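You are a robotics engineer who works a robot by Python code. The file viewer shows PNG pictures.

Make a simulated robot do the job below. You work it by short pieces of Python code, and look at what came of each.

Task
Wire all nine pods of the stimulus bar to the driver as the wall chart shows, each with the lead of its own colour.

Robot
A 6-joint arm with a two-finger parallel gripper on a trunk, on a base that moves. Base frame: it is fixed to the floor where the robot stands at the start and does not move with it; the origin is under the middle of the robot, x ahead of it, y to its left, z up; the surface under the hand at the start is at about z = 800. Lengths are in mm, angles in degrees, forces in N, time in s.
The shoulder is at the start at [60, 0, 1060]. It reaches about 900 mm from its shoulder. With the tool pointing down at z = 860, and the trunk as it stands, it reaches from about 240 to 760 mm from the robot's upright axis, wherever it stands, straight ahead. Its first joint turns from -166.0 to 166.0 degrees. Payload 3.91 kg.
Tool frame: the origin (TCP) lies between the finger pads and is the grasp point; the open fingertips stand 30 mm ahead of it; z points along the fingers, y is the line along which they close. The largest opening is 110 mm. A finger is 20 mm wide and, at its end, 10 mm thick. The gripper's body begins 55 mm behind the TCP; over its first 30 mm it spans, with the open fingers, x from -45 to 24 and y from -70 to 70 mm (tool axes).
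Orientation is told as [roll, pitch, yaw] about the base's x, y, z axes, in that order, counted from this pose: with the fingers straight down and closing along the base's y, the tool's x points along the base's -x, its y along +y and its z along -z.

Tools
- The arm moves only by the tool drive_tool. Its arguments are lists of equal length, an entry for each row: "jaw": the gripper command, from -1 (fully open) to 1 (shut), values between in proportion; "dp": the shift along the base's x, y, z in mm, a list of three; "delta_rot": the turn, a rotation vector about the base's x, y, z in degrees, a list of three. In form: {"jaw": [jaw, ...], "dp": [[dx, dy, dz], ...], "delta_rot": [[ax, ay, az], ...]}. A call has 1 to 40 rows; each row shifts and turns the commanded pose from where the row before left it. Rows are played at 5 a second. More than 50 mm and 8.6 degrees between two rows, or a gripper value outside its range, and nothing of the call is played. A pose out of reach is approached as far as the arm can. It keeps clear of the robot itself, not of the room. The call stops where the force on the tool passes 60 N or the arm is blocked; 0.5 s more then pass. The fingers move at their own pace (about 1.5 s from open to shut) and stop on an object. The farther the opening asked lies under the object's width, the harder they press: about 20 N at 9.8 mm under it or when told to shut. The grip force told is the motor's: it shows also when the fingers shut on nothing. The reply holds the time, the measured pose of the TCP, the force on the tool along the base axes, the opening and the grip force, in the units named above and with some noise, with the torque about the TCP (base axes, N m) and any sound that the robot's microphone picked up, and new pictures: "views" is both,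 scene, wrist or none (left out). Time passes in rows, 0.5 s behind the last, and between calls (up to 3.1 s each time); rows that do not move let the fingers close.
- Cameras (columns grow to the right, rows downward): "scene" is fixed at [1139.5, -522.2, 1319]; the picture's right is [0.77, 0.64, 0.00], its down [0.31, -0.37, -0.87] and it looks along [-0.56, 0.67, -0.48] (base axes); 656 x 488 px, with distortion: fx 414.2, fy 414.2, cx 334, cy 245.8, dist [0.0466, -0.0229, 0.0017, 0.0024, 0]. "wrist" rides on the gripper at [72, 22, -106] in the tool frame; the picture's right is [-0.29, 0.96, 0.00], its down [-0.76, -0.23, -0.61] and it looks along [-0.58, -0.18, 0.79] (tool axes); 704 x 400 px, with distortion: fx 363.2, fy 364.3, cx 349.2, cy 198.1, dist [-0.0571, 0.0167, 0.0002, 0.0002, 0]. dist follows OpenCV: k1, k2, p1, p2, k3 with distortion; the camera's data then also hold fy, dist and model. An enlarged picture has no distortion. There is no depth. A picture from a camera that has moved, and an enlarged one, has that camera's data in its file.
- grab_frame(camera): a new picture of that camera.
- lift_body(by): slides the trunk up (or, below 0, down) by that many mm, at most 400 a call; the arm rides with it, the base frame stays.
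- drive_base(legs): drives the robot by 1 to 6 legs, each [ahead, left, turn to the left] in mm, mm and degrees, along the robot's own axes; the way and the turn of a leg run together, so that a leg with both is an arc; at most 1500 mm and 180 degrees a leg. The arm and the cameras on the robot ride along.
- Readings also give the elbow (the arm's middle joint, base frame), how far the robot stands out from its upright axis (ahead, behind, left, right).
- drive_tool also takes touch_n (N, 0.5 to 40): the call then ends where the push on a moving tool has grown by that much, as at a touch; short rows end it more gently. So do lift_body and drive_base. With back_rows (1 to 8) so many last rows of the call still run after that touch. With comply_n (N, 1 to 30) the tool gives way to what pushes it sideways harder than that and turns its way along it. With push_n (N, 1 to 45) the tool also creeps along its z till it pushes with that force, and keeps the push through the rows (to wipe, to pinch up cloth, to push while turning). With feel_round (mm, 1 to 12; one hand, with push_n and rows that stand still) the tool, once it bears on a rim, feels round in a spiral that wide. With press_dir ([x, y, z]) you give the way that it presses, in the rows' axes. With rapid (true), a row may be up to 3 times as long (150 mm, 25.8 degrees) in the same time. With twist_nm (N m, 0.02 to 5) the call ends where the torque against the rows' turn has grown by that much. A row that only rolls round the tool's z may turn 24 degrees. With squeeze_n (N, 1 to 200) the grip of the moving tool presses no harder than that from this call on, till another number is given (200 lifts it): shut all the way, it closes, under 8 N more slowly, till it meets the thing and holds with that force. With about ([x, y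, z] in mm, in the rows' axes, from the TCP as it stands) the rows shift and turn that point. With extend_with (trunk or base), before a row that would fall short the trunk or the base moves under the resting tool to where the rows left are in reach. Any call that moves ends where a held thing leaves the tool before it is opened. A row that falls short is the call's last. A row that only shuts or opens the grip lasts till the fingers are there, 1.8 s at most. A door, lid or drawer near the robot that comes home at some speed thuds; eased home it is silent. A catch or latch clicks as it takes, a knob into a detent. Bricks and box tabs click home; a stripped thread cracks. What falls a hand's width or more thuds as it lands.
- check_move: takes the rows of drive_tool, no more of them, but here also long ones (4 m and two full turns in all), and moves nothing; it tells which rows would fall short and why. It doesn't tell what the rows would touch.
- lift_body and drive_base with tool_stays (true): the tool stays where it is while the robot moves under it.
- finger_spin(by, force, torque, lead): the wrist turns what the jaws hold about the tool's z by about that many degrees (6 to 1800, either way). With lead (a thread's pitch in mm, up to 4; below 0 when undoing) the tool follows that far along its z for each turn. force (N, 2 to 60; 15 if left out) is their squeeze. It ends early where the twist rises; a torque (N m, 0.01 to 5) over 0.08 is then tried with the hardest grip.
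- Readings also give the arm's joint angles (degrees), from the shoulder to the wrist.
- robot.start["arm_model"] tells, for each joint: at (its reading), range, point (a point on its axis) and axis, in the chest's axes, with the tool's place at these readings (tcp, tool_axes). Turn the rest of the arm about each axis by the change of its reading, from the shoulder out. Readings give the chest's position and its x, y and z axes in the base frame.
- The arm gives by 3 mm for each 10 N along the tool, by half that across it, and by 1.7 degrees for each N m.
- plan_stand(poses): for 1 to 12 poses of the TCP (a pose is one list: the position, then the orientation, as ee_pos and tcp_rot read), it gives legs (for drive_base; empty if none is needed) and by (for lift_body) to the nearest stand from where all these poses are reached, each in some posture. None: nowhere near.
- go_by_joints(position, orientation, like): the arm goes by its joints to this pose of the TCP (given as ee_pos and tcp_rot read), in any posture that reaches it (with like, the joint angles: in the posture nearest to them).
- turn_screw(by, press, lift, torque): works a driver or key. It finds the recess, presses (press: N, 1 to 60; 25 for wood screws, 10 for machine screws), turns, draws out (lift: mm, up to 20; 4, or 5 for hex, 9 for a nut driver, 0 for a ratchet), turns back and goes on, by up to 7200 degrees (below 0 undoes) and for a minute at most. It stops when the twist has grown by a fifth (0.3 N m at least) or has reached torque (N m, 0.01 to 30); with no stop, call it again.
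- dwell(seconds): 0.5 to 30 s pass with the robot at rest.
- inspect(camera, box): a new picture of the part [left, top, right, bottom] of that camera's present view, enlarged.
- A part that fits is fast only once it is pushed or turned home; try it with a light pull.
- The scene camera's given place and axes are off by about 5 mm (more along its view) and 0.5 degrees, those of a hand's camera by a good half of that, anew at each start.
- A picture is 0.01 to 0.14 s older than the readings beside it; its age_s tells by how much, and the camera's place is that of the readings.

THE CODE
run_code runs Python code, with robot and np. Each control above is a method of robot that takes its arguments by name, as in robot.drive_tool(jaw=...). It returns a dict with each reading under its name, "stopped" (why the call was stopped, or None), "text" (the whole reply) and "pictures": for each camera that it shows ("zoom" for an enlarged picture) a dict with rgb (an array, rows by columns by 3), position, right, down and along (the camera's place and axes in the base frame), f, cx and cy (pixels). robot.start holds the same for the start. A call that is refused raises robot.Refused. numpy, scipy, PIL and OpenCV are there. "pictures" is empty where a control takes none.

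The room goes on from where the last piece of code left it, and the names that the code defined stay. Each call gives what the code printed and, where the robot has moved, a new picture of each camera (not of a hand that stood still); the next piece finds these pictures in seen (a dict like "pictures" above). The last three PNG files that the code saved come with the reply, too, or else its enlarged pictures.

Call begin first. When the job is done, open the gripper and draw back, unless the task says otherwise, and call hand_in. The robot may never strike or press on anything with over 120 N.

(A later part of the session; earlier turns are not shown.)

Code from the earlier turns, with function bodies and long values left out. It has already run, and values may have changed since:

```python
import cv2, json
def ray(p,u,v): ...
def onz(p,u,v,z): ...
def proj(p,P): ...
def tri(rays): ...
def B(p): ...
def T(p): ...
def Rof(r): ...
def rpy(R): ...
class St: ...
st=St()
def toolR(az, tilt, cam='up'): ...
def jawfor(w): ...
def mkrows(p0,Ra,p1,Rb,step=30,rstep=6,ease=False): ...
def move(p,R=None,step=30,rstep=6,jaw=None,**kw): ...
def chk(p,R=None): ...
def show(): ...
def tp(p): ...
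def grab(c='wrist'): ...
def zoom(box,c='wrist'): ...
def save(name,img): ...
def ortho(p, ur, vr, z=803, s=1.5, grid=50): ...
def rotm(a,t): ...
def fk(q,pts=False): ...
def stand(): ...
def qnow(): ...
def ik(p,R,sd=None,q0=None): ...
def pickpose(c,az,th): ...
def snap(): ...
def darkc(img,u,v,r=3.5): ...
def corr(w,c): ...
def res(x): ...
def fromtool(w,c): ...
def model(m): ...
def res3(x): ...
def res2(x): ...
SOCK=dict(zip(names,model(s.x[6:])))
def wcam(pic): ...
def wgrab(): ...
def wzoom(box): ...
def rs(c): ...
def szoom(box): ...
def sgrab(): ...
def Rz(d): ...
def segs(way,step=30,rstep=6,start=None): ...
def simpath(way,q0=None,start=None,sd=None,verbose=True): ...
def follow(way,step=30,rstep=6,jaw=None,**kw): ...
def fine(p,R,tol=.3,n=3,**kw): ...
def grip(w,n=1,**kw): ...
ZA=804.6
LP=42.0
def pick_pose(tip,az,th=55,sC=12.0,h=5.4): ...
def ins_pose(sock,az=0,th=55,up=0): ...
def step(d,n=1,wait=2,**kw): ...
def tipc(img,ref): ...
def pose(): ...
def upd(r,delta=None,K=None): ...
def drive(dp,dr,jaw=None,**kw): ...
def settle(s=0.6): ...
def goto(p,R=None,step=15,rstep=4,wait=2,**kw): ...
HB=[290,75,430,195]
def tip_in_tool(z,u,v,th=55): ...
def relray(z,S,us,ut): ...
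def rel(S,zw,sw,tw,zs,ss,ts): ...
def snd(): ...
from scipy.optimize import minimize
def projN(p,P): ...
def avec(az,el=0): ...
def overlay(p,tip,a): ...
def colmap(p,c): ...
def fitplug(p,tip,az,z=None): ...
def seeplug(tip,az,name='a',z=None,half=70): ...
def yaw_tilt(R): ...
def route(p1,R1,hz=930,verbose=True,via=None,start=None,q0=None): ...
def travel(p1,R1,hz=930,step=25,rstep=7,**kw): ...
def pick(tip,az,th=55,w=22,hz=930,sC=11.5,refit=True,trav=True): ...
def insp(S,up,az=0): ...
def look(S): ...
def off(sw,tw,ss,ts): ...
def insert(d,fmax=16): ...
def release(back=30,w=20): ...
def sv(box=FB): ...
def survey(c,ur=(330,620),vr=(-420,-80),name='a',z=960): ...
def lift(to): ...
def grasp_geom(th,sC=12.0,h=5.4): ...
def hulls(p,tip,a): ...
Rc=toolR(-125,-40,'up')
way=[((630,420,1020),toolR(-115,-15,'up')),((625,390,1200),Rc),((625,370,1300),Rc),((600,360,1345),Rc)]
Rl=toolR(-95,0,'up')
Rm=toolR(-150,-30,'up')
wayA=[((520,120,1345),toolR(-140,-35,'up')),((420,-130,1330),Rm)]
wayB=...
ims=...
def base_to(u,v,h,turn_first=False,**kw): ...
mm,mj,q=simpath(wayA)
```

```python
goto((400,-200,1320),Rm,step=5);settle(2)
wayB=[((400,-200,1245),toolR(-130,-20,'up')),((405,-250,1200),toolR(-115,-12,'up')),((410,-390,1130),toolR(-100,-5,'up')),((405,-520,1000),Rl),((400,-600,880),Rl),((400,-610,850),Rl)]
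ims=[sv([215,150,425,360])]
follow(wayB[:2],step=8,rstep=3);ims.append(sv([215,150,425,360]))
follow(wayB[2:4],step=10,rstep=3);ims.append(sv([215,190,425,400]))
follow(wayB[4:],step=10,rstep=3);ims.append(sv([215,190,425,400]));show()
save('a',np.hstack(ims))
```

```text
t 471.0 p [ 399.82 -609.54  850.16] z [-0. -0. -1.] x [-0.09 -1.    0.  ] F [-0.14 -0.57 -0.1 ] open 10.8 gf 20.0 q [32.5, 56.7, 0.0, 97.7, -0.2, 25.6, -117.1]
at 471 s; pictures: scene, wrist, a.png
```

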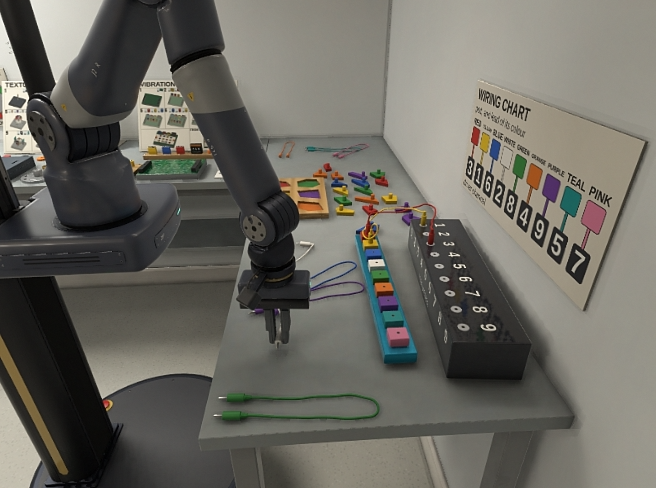

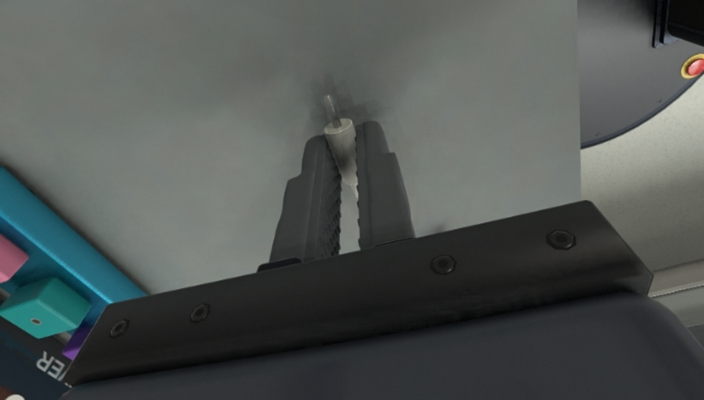

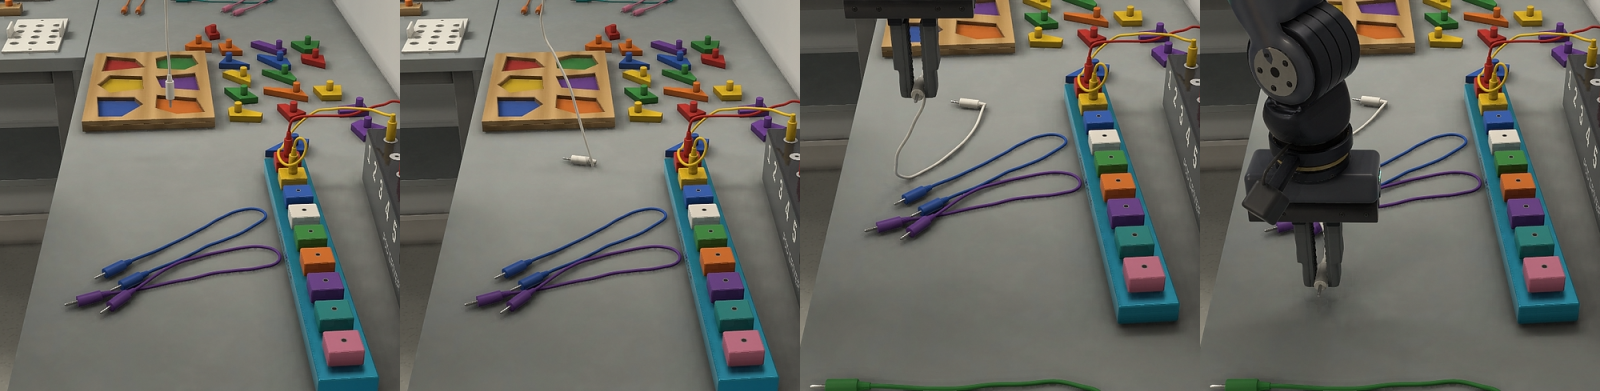

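```python
def putdown(zc=829.5):
    p,R=pose();goto((p[0],p[1],zc+4),R,step=5,touch_n=4)
    F0=settle(.8)
    for i in range(8):
        step((0,0,-1),wait=3);F=T(st.r['mean force'])-F0
        if F[2]>1.0:break
    print('put',pose()[0],F);grip(24);step((0,0,50),n=5,wait=0)
putdown()
travel((440,-600,1140),toolR(0,-10,'down'),hz=950);lift(950);settle();show()
W=wgrab();save('a',ortho(W,(300,620),(-720,-150),z=ZA,s=1.8));save('b',szoom([215,200,425,400])['rgb'])
```

```text
put [ 399.84 -609.42  829.57] [-1.21  0.44  1.78]
route margin 34 jump 3 yaw -85 mode 0 [ 26.  30.  78.  -5.  81. -25.]
t 490.0 p [ 440.19 -598.27  941.4 ] z [-0.17 -0.01 -0.98] x [-0.98 -0.    0.17] F [ 0.24 -0.33  0.09] open 23.8 gf 0.1 q [26.4, 30.4, 0.0, 78.3, -4.7, 80.2, -25.3]
at 490 s; pictures: scene, wrist, a.png, b.png
```

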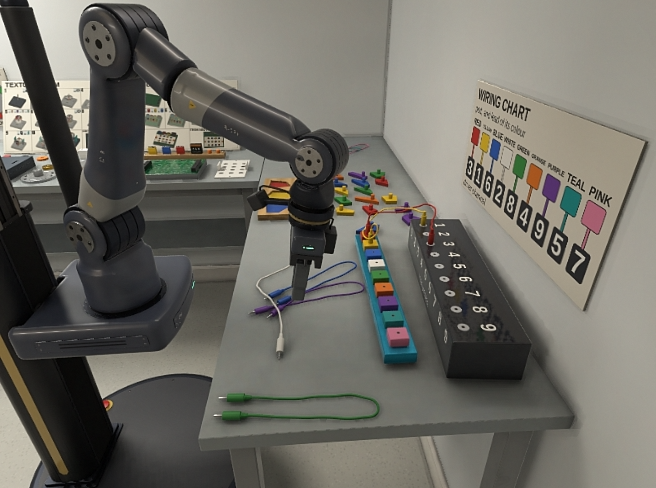

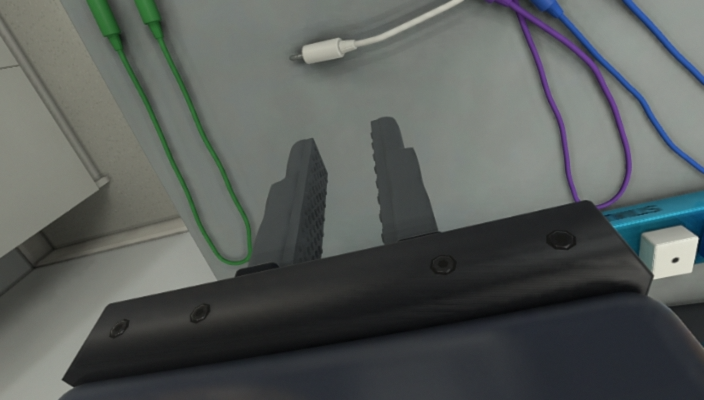

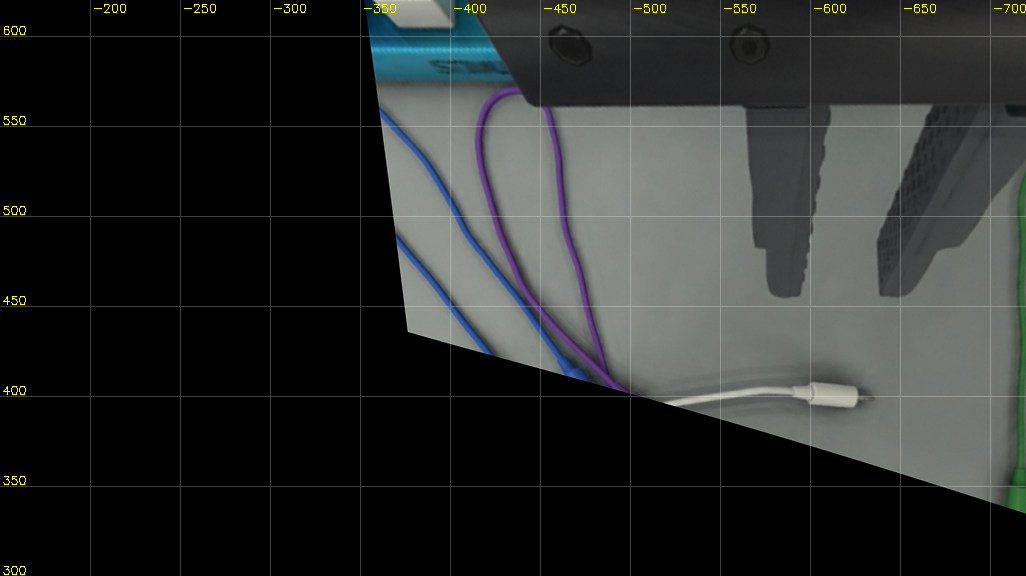

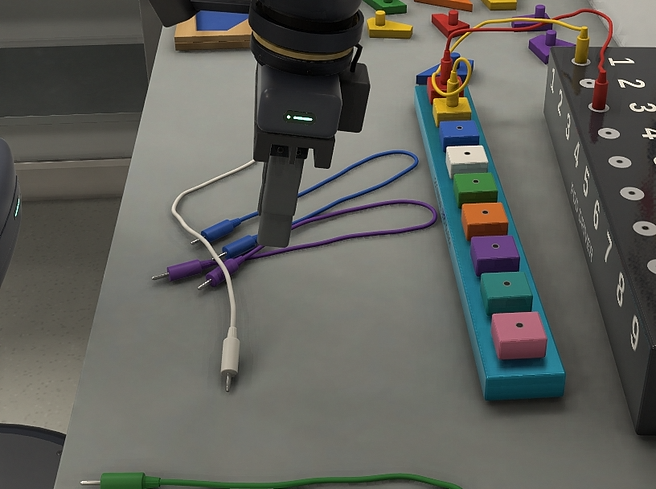

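```python
def plugzoom(tip,az,half=70,z=None):
    z=ZA if z is None else z
    W=wgrab();u=proj(W,np.array([tip[0],tip[1],z])-24*avec(az));u=np.clip(u,[half+10,half*.6+2],[694-half,398-half*.6]);return wzoom([u[0]-half,u[1]-half*.6,u[0]+half,u[1]+half*.6])
def fit3(ps,tip,az,el=0,ontable=True):
    c0=np.array([tip[0],tip[1],ZA])-28*avec(az);Ms=[colmap(p,proj(p,c0)) for p in ps]
    def geo(x):
        a=avec(x[2]*3,x[3]*3);c=c0+[x[0],x[1],0]
        if ontable:
            ce=np.cos(np.radians(x[3]*3));c[2]=ZA-6+max(-13.7*a[2]+6*ce,11.5*a[2]+6*ce,-27*a[2]+1.2)
        else: c[2]+=x[4]
        return c+28*a,a
    def cost(x):
        t,a=geo(x);s_=0
        for p,M in zip(ps,Ms):
            m=np.zeros(M.shape,np.uint8)
            for h in hulls(p,t,a)[:2]: cv2.fillConvexPoly(m,(h*16).astype(np.int32),255,cv2.LINE_AA,4)
            s_-=(m*(2*M-1)).sum()/m.sum()
        return s_/len(ps)
    x0=np.array([0,0,az/3.,el/3.]+([] if ontable else [0]))
    for it in range(2): r=minimize(cost,x0,method='Nelder-Mead',options=dict(initial_simplex=np.vstack([x0,x0+1.5*np.eye(len(x0))]),xatol=.03,fatol=1e-4));x0=r.x
    t,a=geo(r.x);print('tip',t,'az %.1f el %.1f score %.2f'%(r.x[2]*3,r.x[3]*3,-r.fun));return t,r.x[2]*3,r.x[3]*3
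Za=plugzoom((398,-638),-94)
goto((385,-610,880),toolR(0,20,'down'),step=15);settle();Zb=plugzoom((398,-638),-94)
t,a_,e_=fit3([Za,Zb],(398,-638),-94,ontable=False)
t,a_,e_=fit3([Za,Zb],(398,-638),-94)
save('a',np.vstack([overlay(Z,t,avec(a_,e_)) for Z in (Za,Zb)]))
```

```text
tip [ 399.38 -636.31  799.04] az -92.9 el -20.8 score 0.90
tip [ 398.05 -638.77  808.89] az -95.9 el 6.3 score 0.65
at 493 s; pictures: scene, wrist, a.png
```

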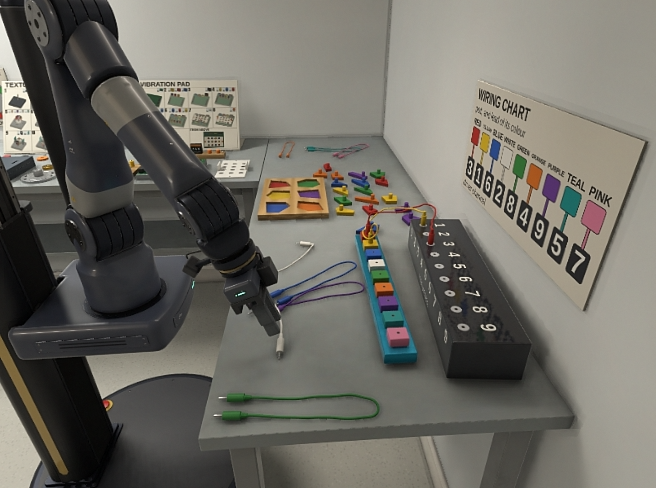

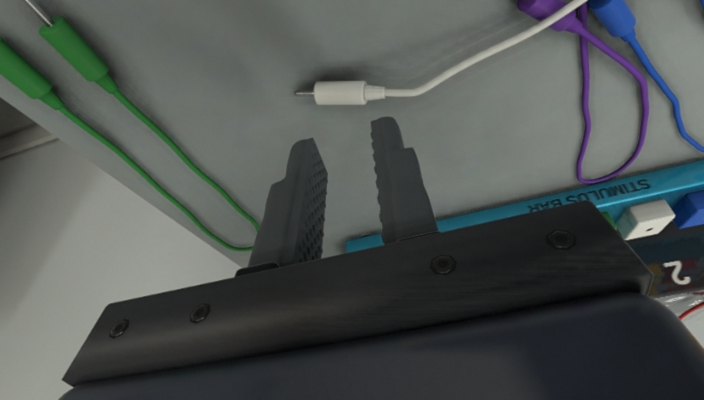

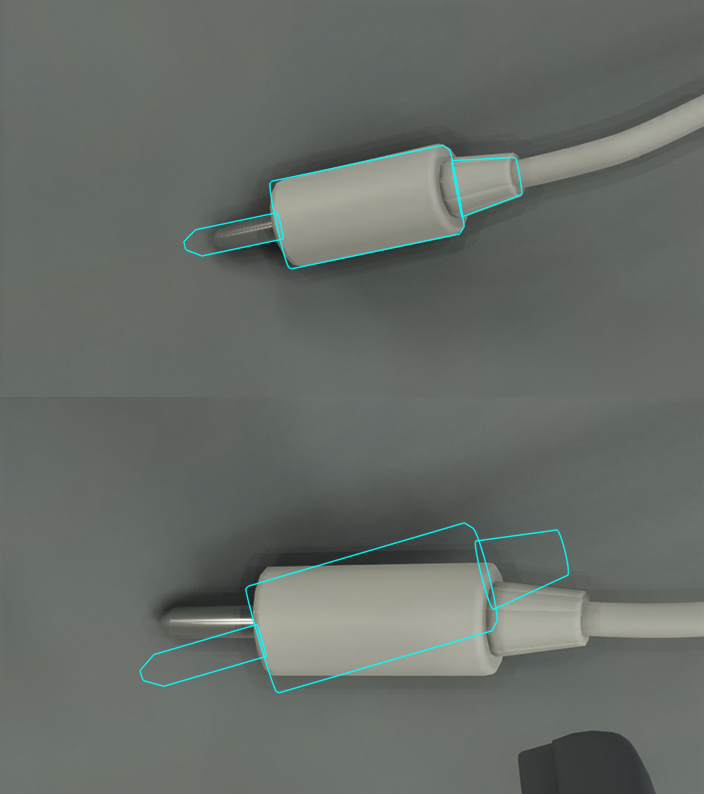

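```python
ZT=ZA-6
def pick_pose(tip,az,th=55,sC=11.5,el=0):
    R=toolR(az,th+el,'up');a=avec(az,el);dn=-avec(az,el+90)
    c=np.array(tip,float)-(LP-sC)*a;h=(ZT+.6-c[2])/dn[2];h=min(h,13);c=c+h*dn
    return c-R@np.array([-10 if th+el>=0 else 10,0,30.]),R
def pick(tip,az,th=55,w=22,hz=930,sC=11.5,refit=True,trav=True,el=0):
    tip=np.array([tip[0],tip[1],ZA if el==0 else tip[2]])
    grip(w);pp,Rp=pick_pose(tip,az,th,sC,el)
    if trav: travel(pp+[0,0,45],Rp,hz)
    goto(pp+[0,0,20],Rp,step=8)
    if refit:
        if el==0: t2,a2=seeplug(tip,az,'a')
        else: t2,a2=seeplug(tip,az,'a',z=tip[2],el=el)
        if np.linalg.norm(t2[:2]-np.array(tip[:2]))>6 or abs(a2-az)>10: raise RuntimeError('fit differs')
        pp,Rp=pick_pose(t2,a2,th,sC,el);tip=t2
    goto(pp+[0,0,12],Rp,step=8,wait=0);goto(pp+[0,0,4],Rp,step=4,touch_n=4)
    if st.r['stopped']: raise RuntimeError('touch early')
    F0=settle(.8)
    for i in range(8):
        step((0,0,-1),wait=3);F=T(st.r['mean force'])-F0
        if F[2]>1.2:break
    dz=pose()[0][2]-pp[2];grip(None);print('touch dz %.1f'%dz,F,'open',st.r['opening'],st.r['gripper_force'])
    st.th=th;st.el=el;st.tipz=tip[2]-ZT;st.Zg=wzoom(HB);step((0,0,30),n=3,wait=1);st.Zh=wzoom(HB)
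    save('b',np.hstack([st.Zg['rgb'][:,150:450],st.Zh['rgb'][:,150:450]]));show()
def fitplug(p,tip,az,z=None,el=0):
    z=ZA if z is None else z
    tip=np.array([tip[0],tip[1],z]);c0=tip-28*avec(az,el);M=colmap(p,proj(p,c0))
    def cost(x):
        a=avec(x[2]*3,el);m=np.zeros(M.shape,np.uint8)
        for h in hulls(p,c0+[x[0],x[1],0]+28*a,a)[:2]: cv2.fillConvexPoly(m,(h*16).astype(np.int32),255,cv2.LINE_AA,4)
        return -(m*(2*M-1)).sum()/m.sum()
    x0=np.array([0,0,az/3.]);r=minimize(cost,x0,method='Nelder-Mead',options=dict(initial_simplex=np.vstack([x0,x0+2*np.eye(3)]),xatol=.03,fatol=1e-4))
    a=avec(r.x[2]*3,el);return c0+[r.x[0],r.x[1],0]+28*a,r.x[2]*3,-r.fun
def seeplug(tip,az,name='a',z=None,half=70,el=0):
    Z=plugzoom(tip,az,half,z);t,a,sc=fitplug(Z,tip,az,z,el);print('plug',t,'az %.1f score %.2f'%(a,sc))
    if name: save(name,overlay(Z,t,avec(a,el)))
    return t,a
def tip_in_tool(z,u,v):
    p,R=z['pose'];o,d=ray(z,u,v);o=R.T@(o-p);d=R.T@d
    t=np.radians(st.th+st.el);b=np.array([np.sin(t),0,-np.cos(t)]);k=(np.array([-10,0,30.])@b+st.tipz-o@b)/(d@b);return o+k*d
pick((399.4,-636.3,799.2),-92.9,el=-20.8,hz=900)
```

```text
route margin 44 jump 3 yaw 88 mode 0 [ 14.  26. 106. -46.  51. -70.]
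plug [ 398.83 -636.24  799.2 ] az -93.4 score 0.86
touch dz -0.4 [ 0.26 -1.    3.76] open 10.8 19.6
t 510.1 p [ 401.23 -596.1   859.45] z [-0.04 -0.56 -0.83] x [-0.05 -0.83  0.56] F [ 0.28  0.28 -0.8 ] open 10.8 gf 20.6 q [14.5, 28.3, 0.0, 106.4, -47.0, 49.1, -68.0]
at 510 s; pictures: scene, wrist, a.png, b.png
```

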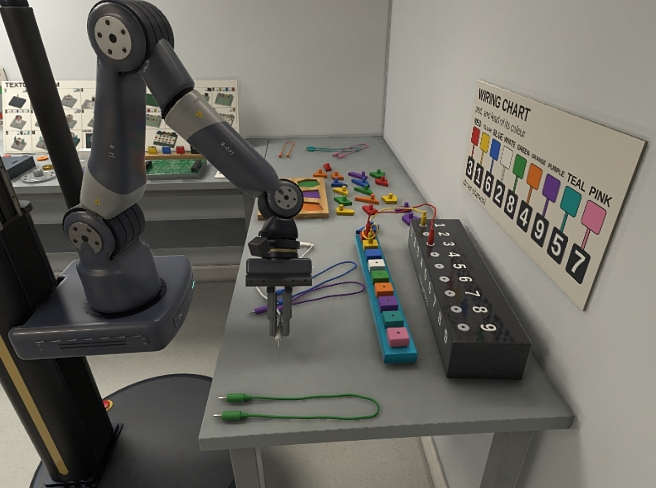

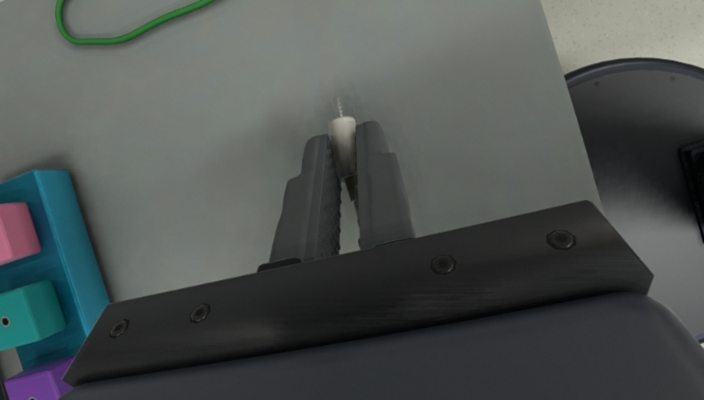

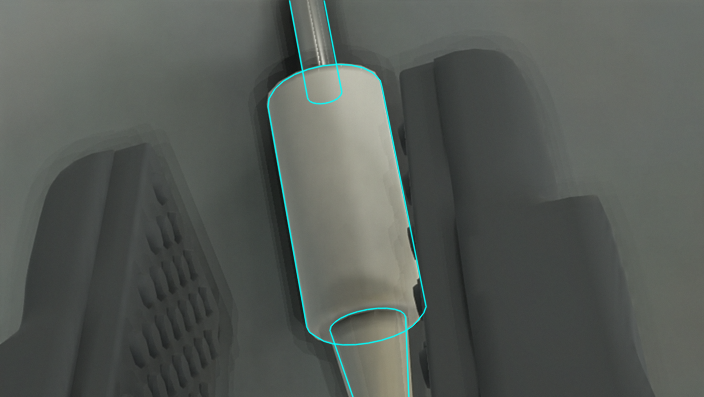

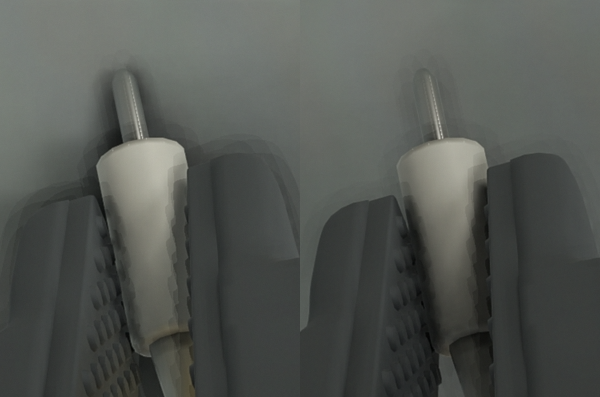

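```python
TT=tip_in_tool(st.Zg,272,71);print(TT)
S=SOCK['p4'];pi_,Ri=insp(S,6)
FB=[215,190,425,400]
travel((410,-640,920),Ri,hz=900,step=12,rstep=6);ims=[sv(FB)]
goto((400,-720,900),Ri,step=8);ims.append(sv(FB))
save('a',np.hstack(ims));show()
```

```text
[17.31 -0.83 47.84]
route margin 45 jump 3 yaw -87 mode 0 [ 46.  18. 107.  43.  37. -78.]
t 519.7 p [ 400.91 -719.97  899.28] z [ 0.57  0.   -0.82] x [-0.82 -0.   -0.57] F [0.29 0.05 0.13] open 10.7 gf 19.8 q [55.5, 27.9, 0.0, 97.6, 44.7, 42.3, -86.4]
at 520 s; pictures: scene, wrist, a.png
```

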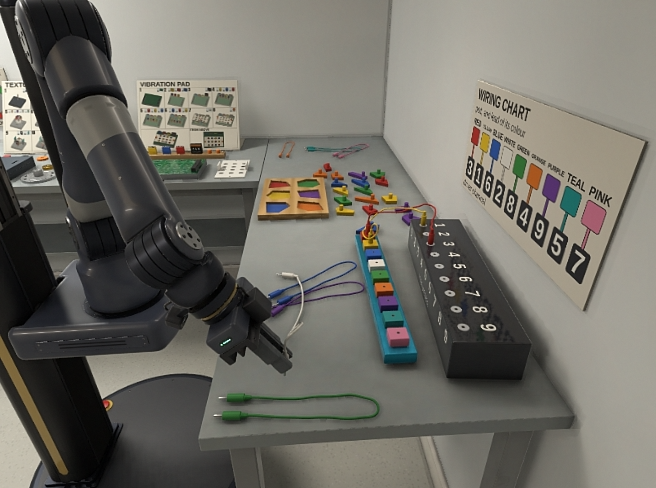

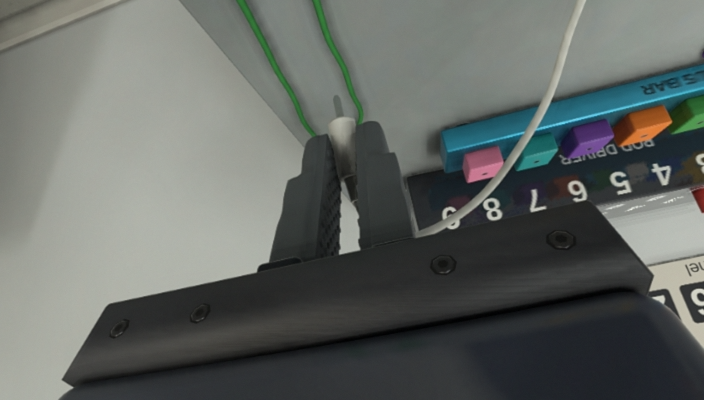

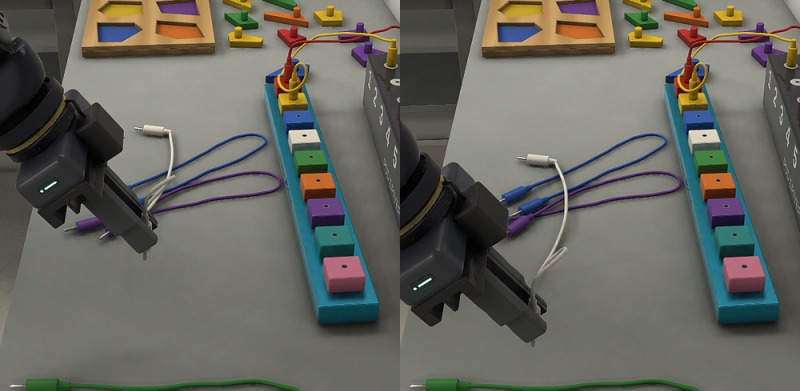

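```python
goto((470,-580,980),Ri,step=12,wait=0);goto(pi_+[-10,-20,70],Ri,step=12,wait=0);goto(pi_+[0,0,15],Ri,step=10,wait=0);goto(pi_,Ri,step=5);show()
save('a',szoom([240,170,470,350])['rgb']);look(S)
```

```text
t 531.3 p [ 592.81 -400.14  895.15] z [ 0.57  0.   -0.82] x [-0.82  0.   -0.57] F [ 0.19 -0.24 -0.42] open 10.7 gf 19.9 q [1.6, 30.7, 0.0, 94.2, 3.2, 20.2, -4.1]
wrist sock [151.32 132.35] tip [165.16 196.52] scene sock [595.02 273.38] tip [596.7  220.78]
at 532 s; pictures: scene, wrist, a.png, b.png
```

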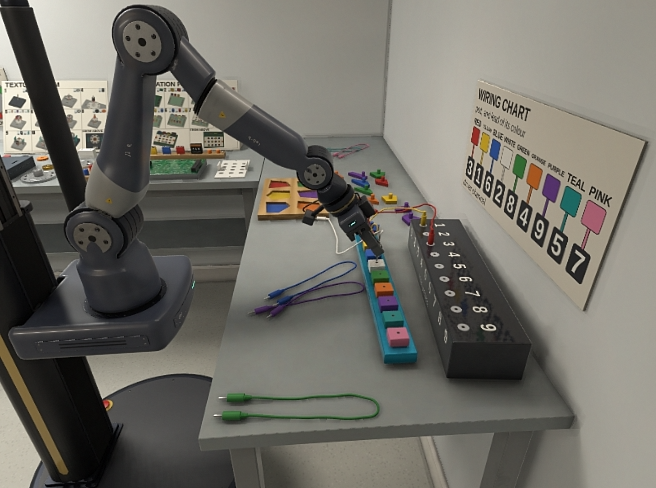

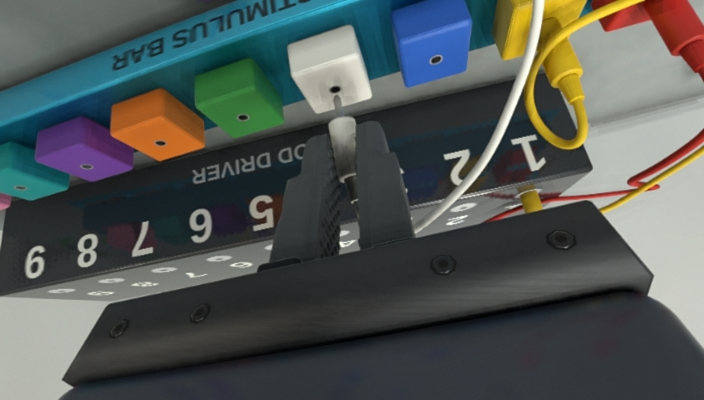

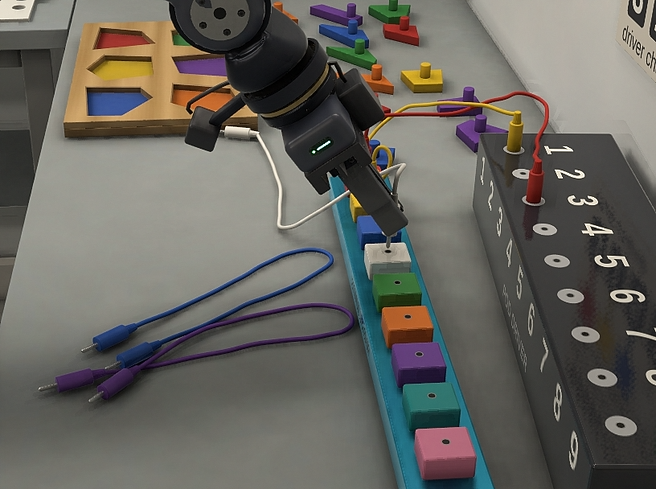

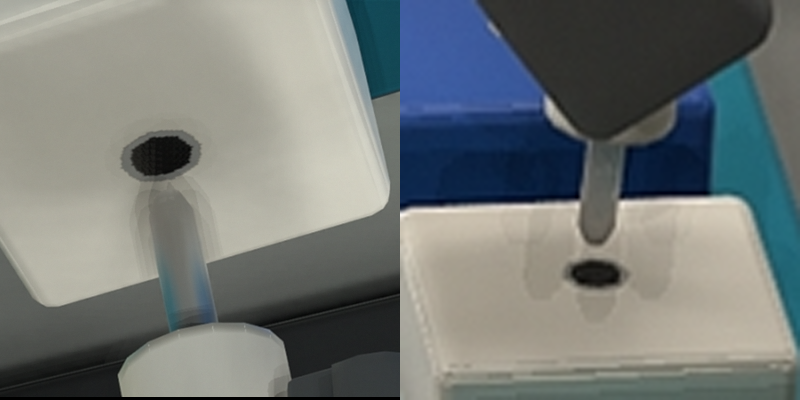

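```python
d=off((161,155),(165,192),(596,273),(596,244))
ok=insert(d)
if ok:
    release();show();survey((460,-110),ur=(330,640),vr=(-330,0))
    save('b',szoom([270,170,470,330])['rgb'])
```

```text
offset [-0.19 -0.2   3.27] miss 0.01
0.7:-0,0,-0.0 | 1.7:-1,0,0.1 | 2.9:1,0,1.0 | 4.4:1,-1,1.6 | 5.4:1,-1,3.0 | 6.8:2,-1,2.8 | 8.0:1,-1,2.7 | 9.1:0,-1,5.5 | 10.3:1,-1,7.4 | 11.6:0,-1,9.0 | 12.6:0,1,10.1 | 14.0:0,-1,8.7*['heard: snap'] | 15.2:-0,-1,9.5 | 16.0:-1,-1,11.9 | 16.5:-1,-1,13.8 | 17.0:-1,-1,17.5
snap True
t 553.1 p [ 560.29 -400.28  895.9 ] z [ 0.58  0.   -0.82] x [-0.82  0.   -0.58] F [-0.84 -0.71 -0.4 ] open 20.0 gf 0.1 q [1.6, 26.4, 0.0, 100.7, 3.0, 17.6, -4.1]
route margin 26 jump 3 yaw -0 mode 0 [-29.  41.  59.   5.  89.  28.]
at 558 s; pictures: scene, wrist, a.png, b.png
```

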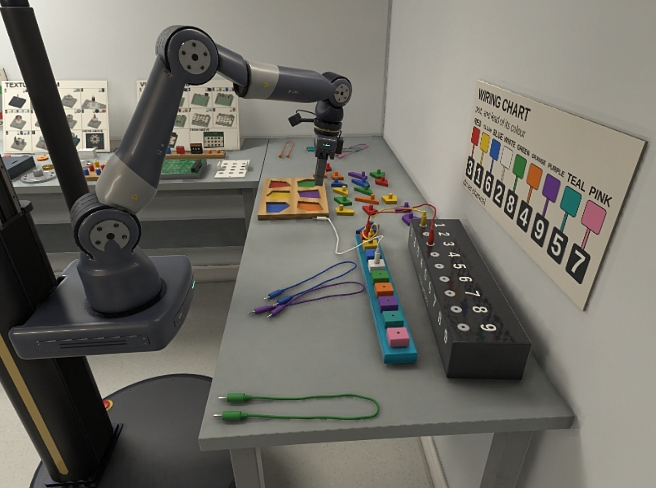

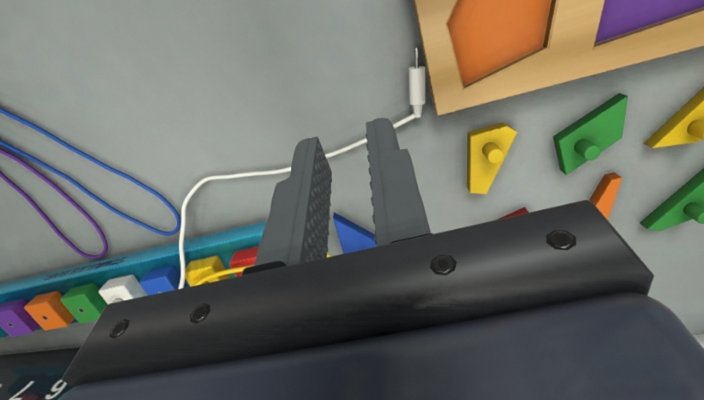

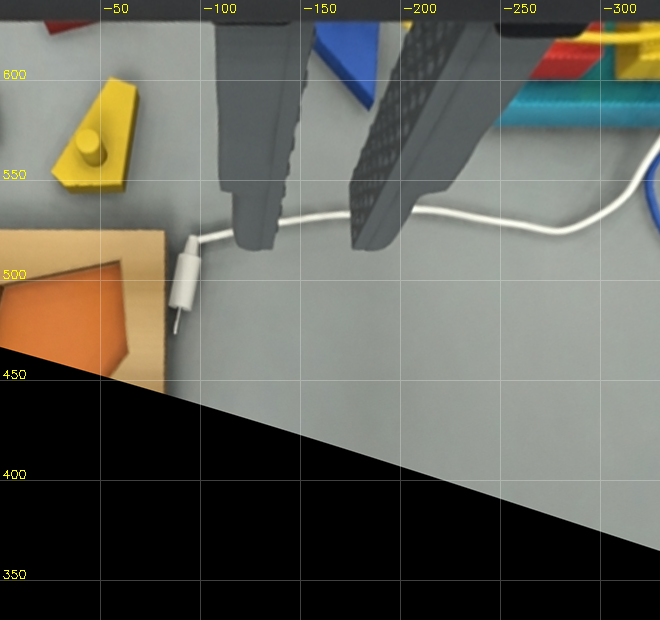

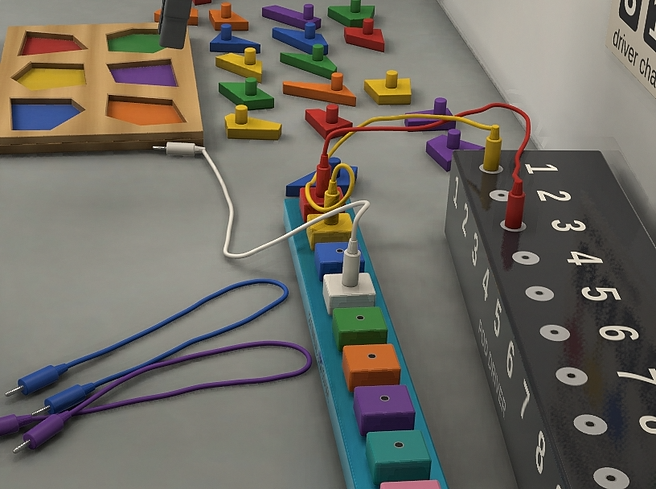

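```python
Rc=toolR(-80,0,'up');grip(24)
travel((527,-135,870),Rc,hz=960);settle()
Z=wzoom([270,40,450,200]);save('a',Z['rgb'])
for P in [(523,-115,804),(527,-135,803),(533,-170,802)]: print(proj(Z,P))
save('b',szoom([280,170,390,252])['rgb'])
```

```text
route margin 26 jump 3 yaw 100 mode 0 [-29.  45.  67.  -0.  68. -72.]
[349.14 264.74]
[320.24 180.8 ]
[265.63   7.8 ]
at 566 s; pictures: scene, wrist, a.png, b.png
```

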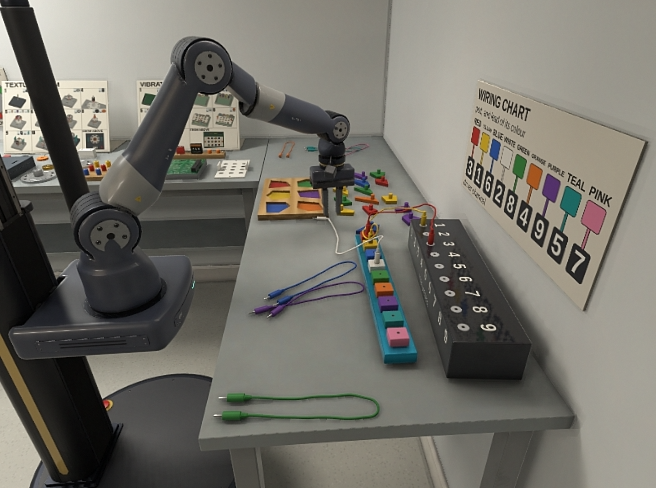

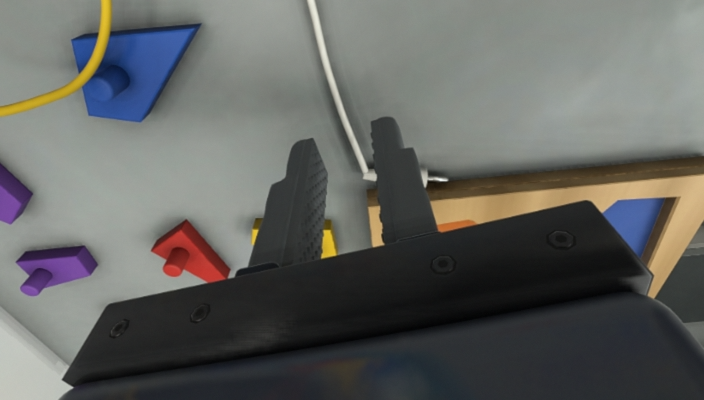

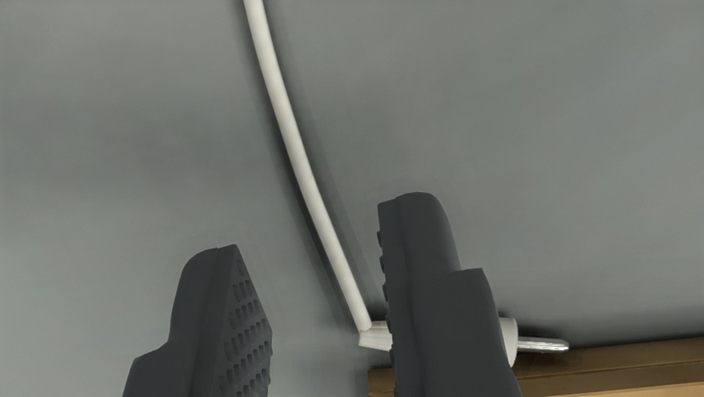

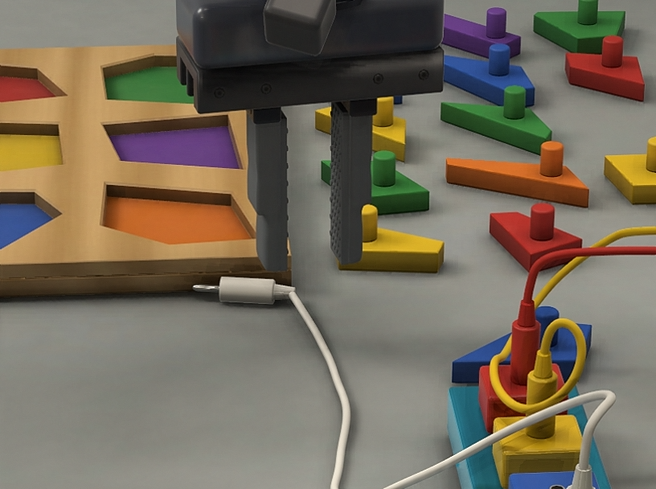

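```python
def touchdown(p,R):
    goto((p[0],p[1],842),R,step=8,wait=0);goto((p[0],p[1],833),R,step=4,touch_n=4)
    F0=settle(.8)
    for i in range(8):
        step((0,0,-1),wait=3);F=T(st.r['mean force'])-F0
        if F[2]>1.0:break
    print('touch',pose()[0],F)
touchdown((529,-133),Rc);grip(None);show()
step((-5,-25,10),n=5,wait=0);step((-20,-10,70),n=8,wait=2);ims=[sv([270,170,400,300])]
Rc2=toolR(-90,0,'up')
goto((420,-200,905),Rc2,step=8,wait=4);ims.append(sv([250,170,380,300]));show()
save('a',np.hstack(ims))
```

```text
touch [ 529.68 -132.5   829.03] [ 0.6  -0.13  2.14]
t 573.7 p [ 529.81 -132.42  829.23] z [ 0.  0. -1.] x [ 0.18 -0.98 -0.  ] F [0.22 0.26 0.48] open 2.7 gf 19.5 q [-28.5, 48.2, 0.0, 69.0, 0.1, 62.4, -71.5]
t 581.3 p [ 418.76 -199.55  905.33] z [-0. -0. -1.] x [ 0. -1.  0.] F [-0.12 -0.11 -0.26] open 2.5 gf 19.8 q [-27.6, 24.9, 0.0, 92.9, 0.0, 62.4, -62.3]
at 582 s; pictures: scene, wrist, a.png
```

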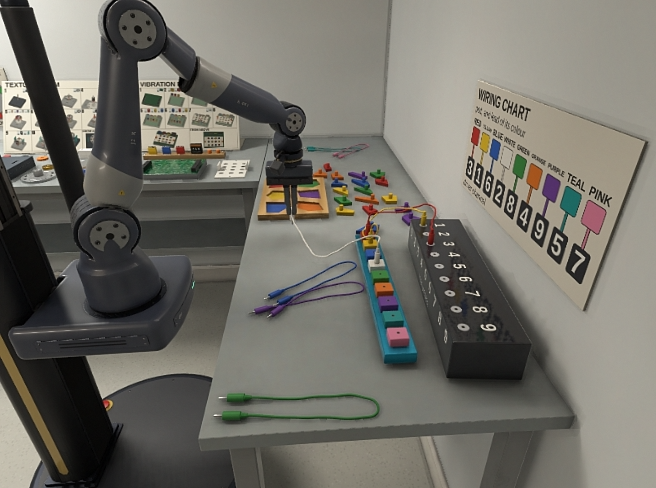

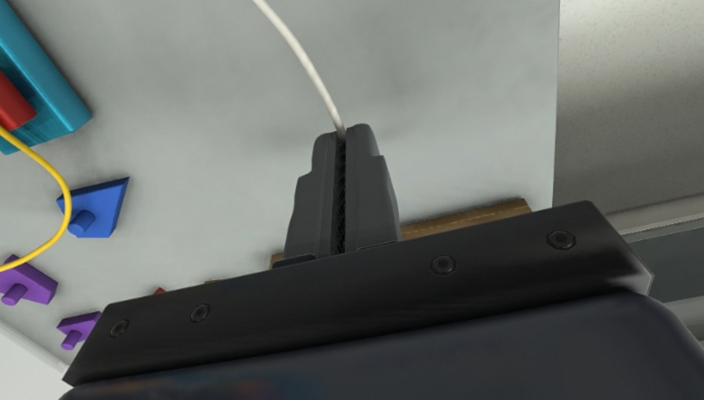

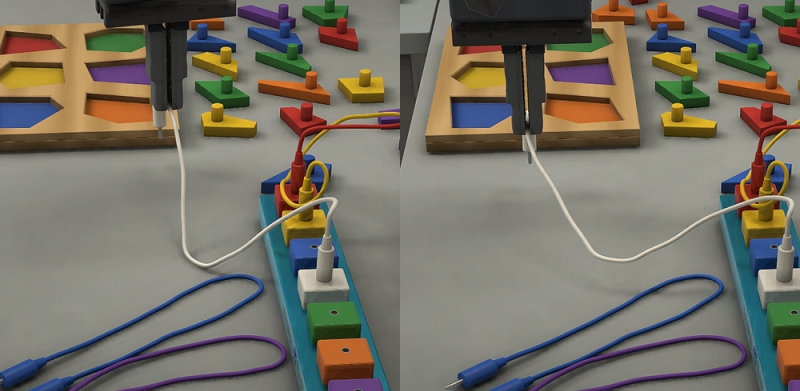

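```python
follow([((420,-200,883),Rc2),((420,-215,876),Rc2),((420,-240,860),Rc2),((420,-262,836),Rc2),((420,-268,832),Rc2)],step=4);settle()
grip(24);step((0,0,60),n=6,wait=0)
survey((420,-200),ur=(330,600),vr=(-400,-80));save('b',szoom([250,170,420,330])['rgb'])
```

```text
route margin 32 jump 3 yaw -90 mode 0 [-21.  29.  77.   4.  83.  20.]
at 600 s; pictures: scene, wrist, a.png, b.png
```

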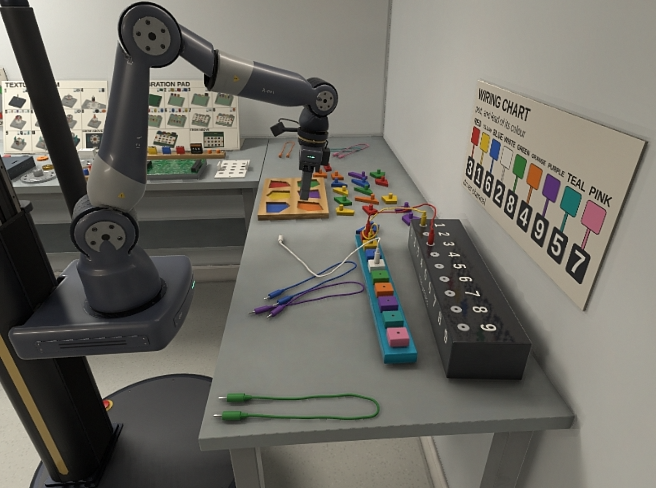

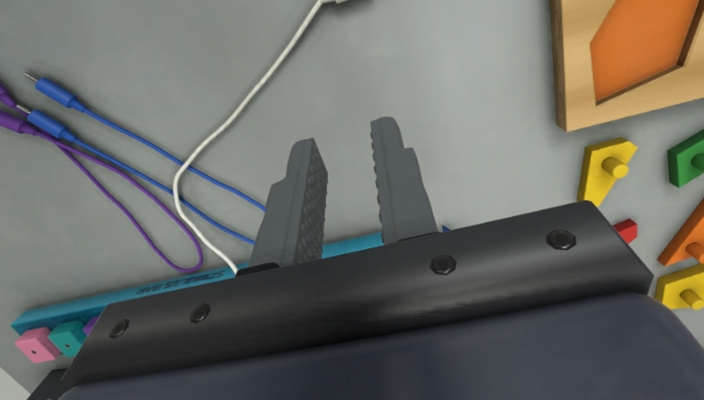

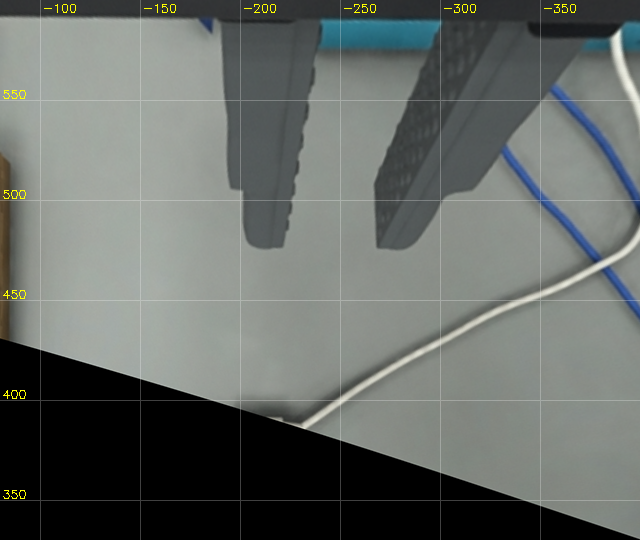

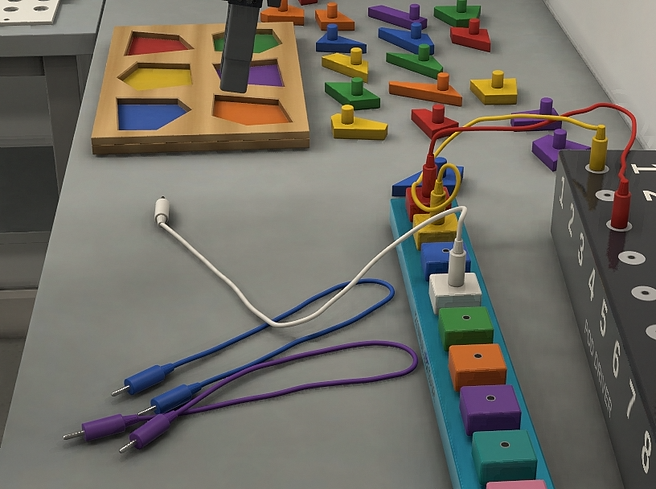

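```python
goto((410,-215,930),step=15);settle()
tip,az=seeplug((383,-183),93,'c')
pick(tip,az,hz=930)
```

```text
plug [ 386.1  -180.85  804.6 ] az 89.5 score 0.75
route margin 32 jump 3 yaw -90 mode 0 [  1.  31. 114.  67.  62.  40.]
plug [ 386.58 -179.38  804.6 ] az 89.3 score 0.70
touch dz 0.9 [-0.4  -0.58  1.64] open 10.7 20.3
t 618.1 p [ 385.91 -229.03  855.59] z [ 0.01  0.82 -0.57] x [0.01 0.57 0.82] F [ 0.22 -0.63 -0.4 ] open 10.7 gf 19.8 q [1.2, 32.8, 0.0, 114.9, 69.3, 61.1, 37.5]
at 618 s; pictures: scene, wrist, c.png, a.png, b.png
```

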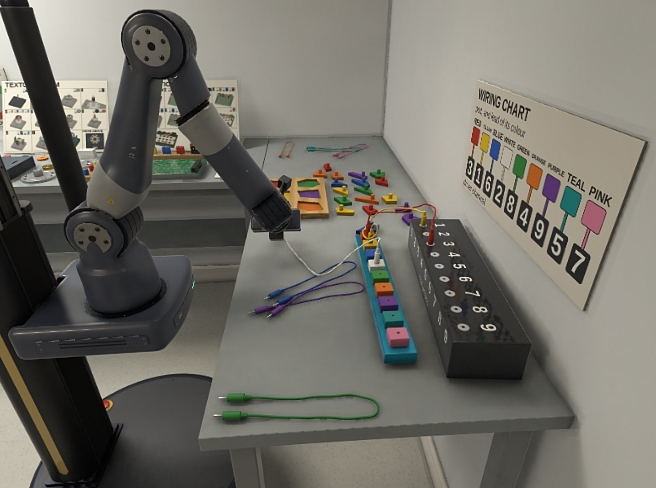

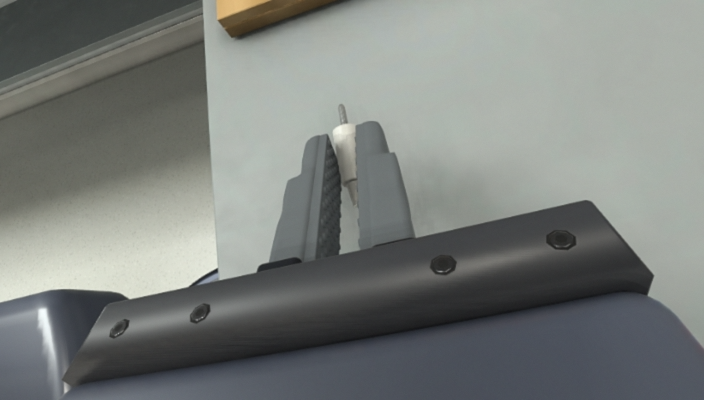

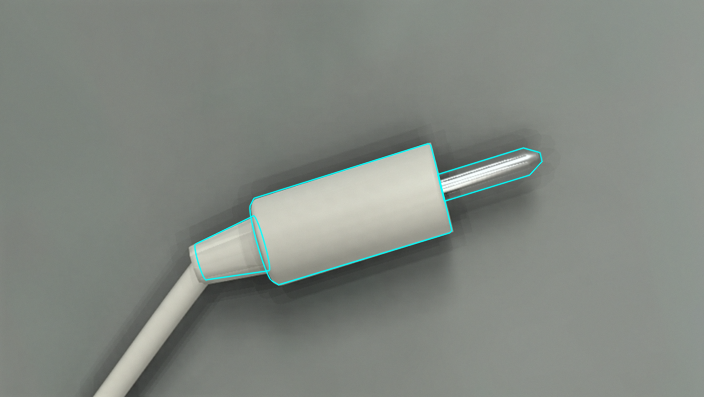

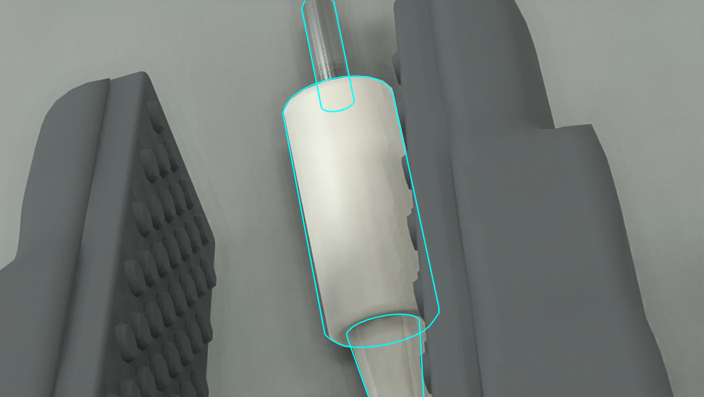

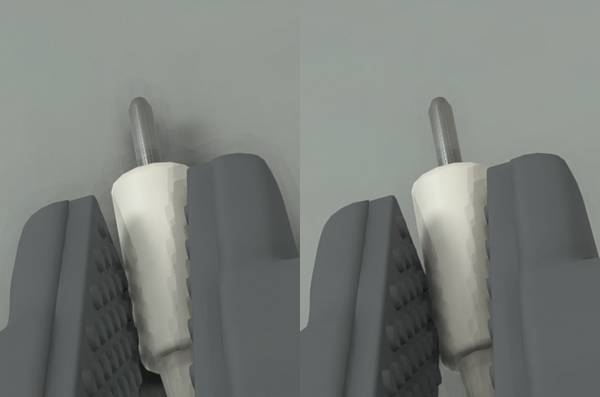

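```python
TT=tip_in_tool(st.Zg,287,99);print(TT)
S=SOCK['d2'];pi_,Ri=insp(S,6)
FB=[300,110,520,330]
ims=[]
travel((490,-290,1080),Ri,hz=960,step=15,rstep=6);ims.append(sv(FB))
for P in [(640,-260,1170),(745,-290,1140),(735,-350,1040)]:
    goto(P,Ri,step=12);ims.append(sv(FB));show()
save('a',np.hstack(ims))
```

```text
[11.8  -0.52 50.67]
route margin 29 jump 3 yaw 91 mode 0 [-18.   5.  92. -13.  50.  23.]
t 629.1 p [ 639.61 -260.74 1168.68] z [ 0.57  0.01 -0.82] x [-0.82 -0.   -0.57] F [0.31 0.26 0.19] open 10.7 gf 19.8 q [-15.2, 28.7, 0.0, 47.1, -8.9, 70.4, 15.8]
t 631.6 p [ 745.24 -290.56 1140.06] z [ 0.58  0.01 -0.82] x [-0.82 -0.   -0.58] F [-0.25 -0.31 -0.07] open 10.7 gf 19.7 q [-9.7, 48.9, 0.0, 19.5, -5.5, 76.8, 9.3]
t 634.2 p [ 734.93 -349.6  1040.11] z [ 0.57 -0.01 -0.82] x [-0.82  0.   -0.57] F [0.01 0.21 0.  ] open 10.7 gf 19.9 q [-4.2, 43.0, 0.0, 47.1, -3.6, 55.1, 5.8]
at 634 s; pictures: scene, wrist, a.png
```

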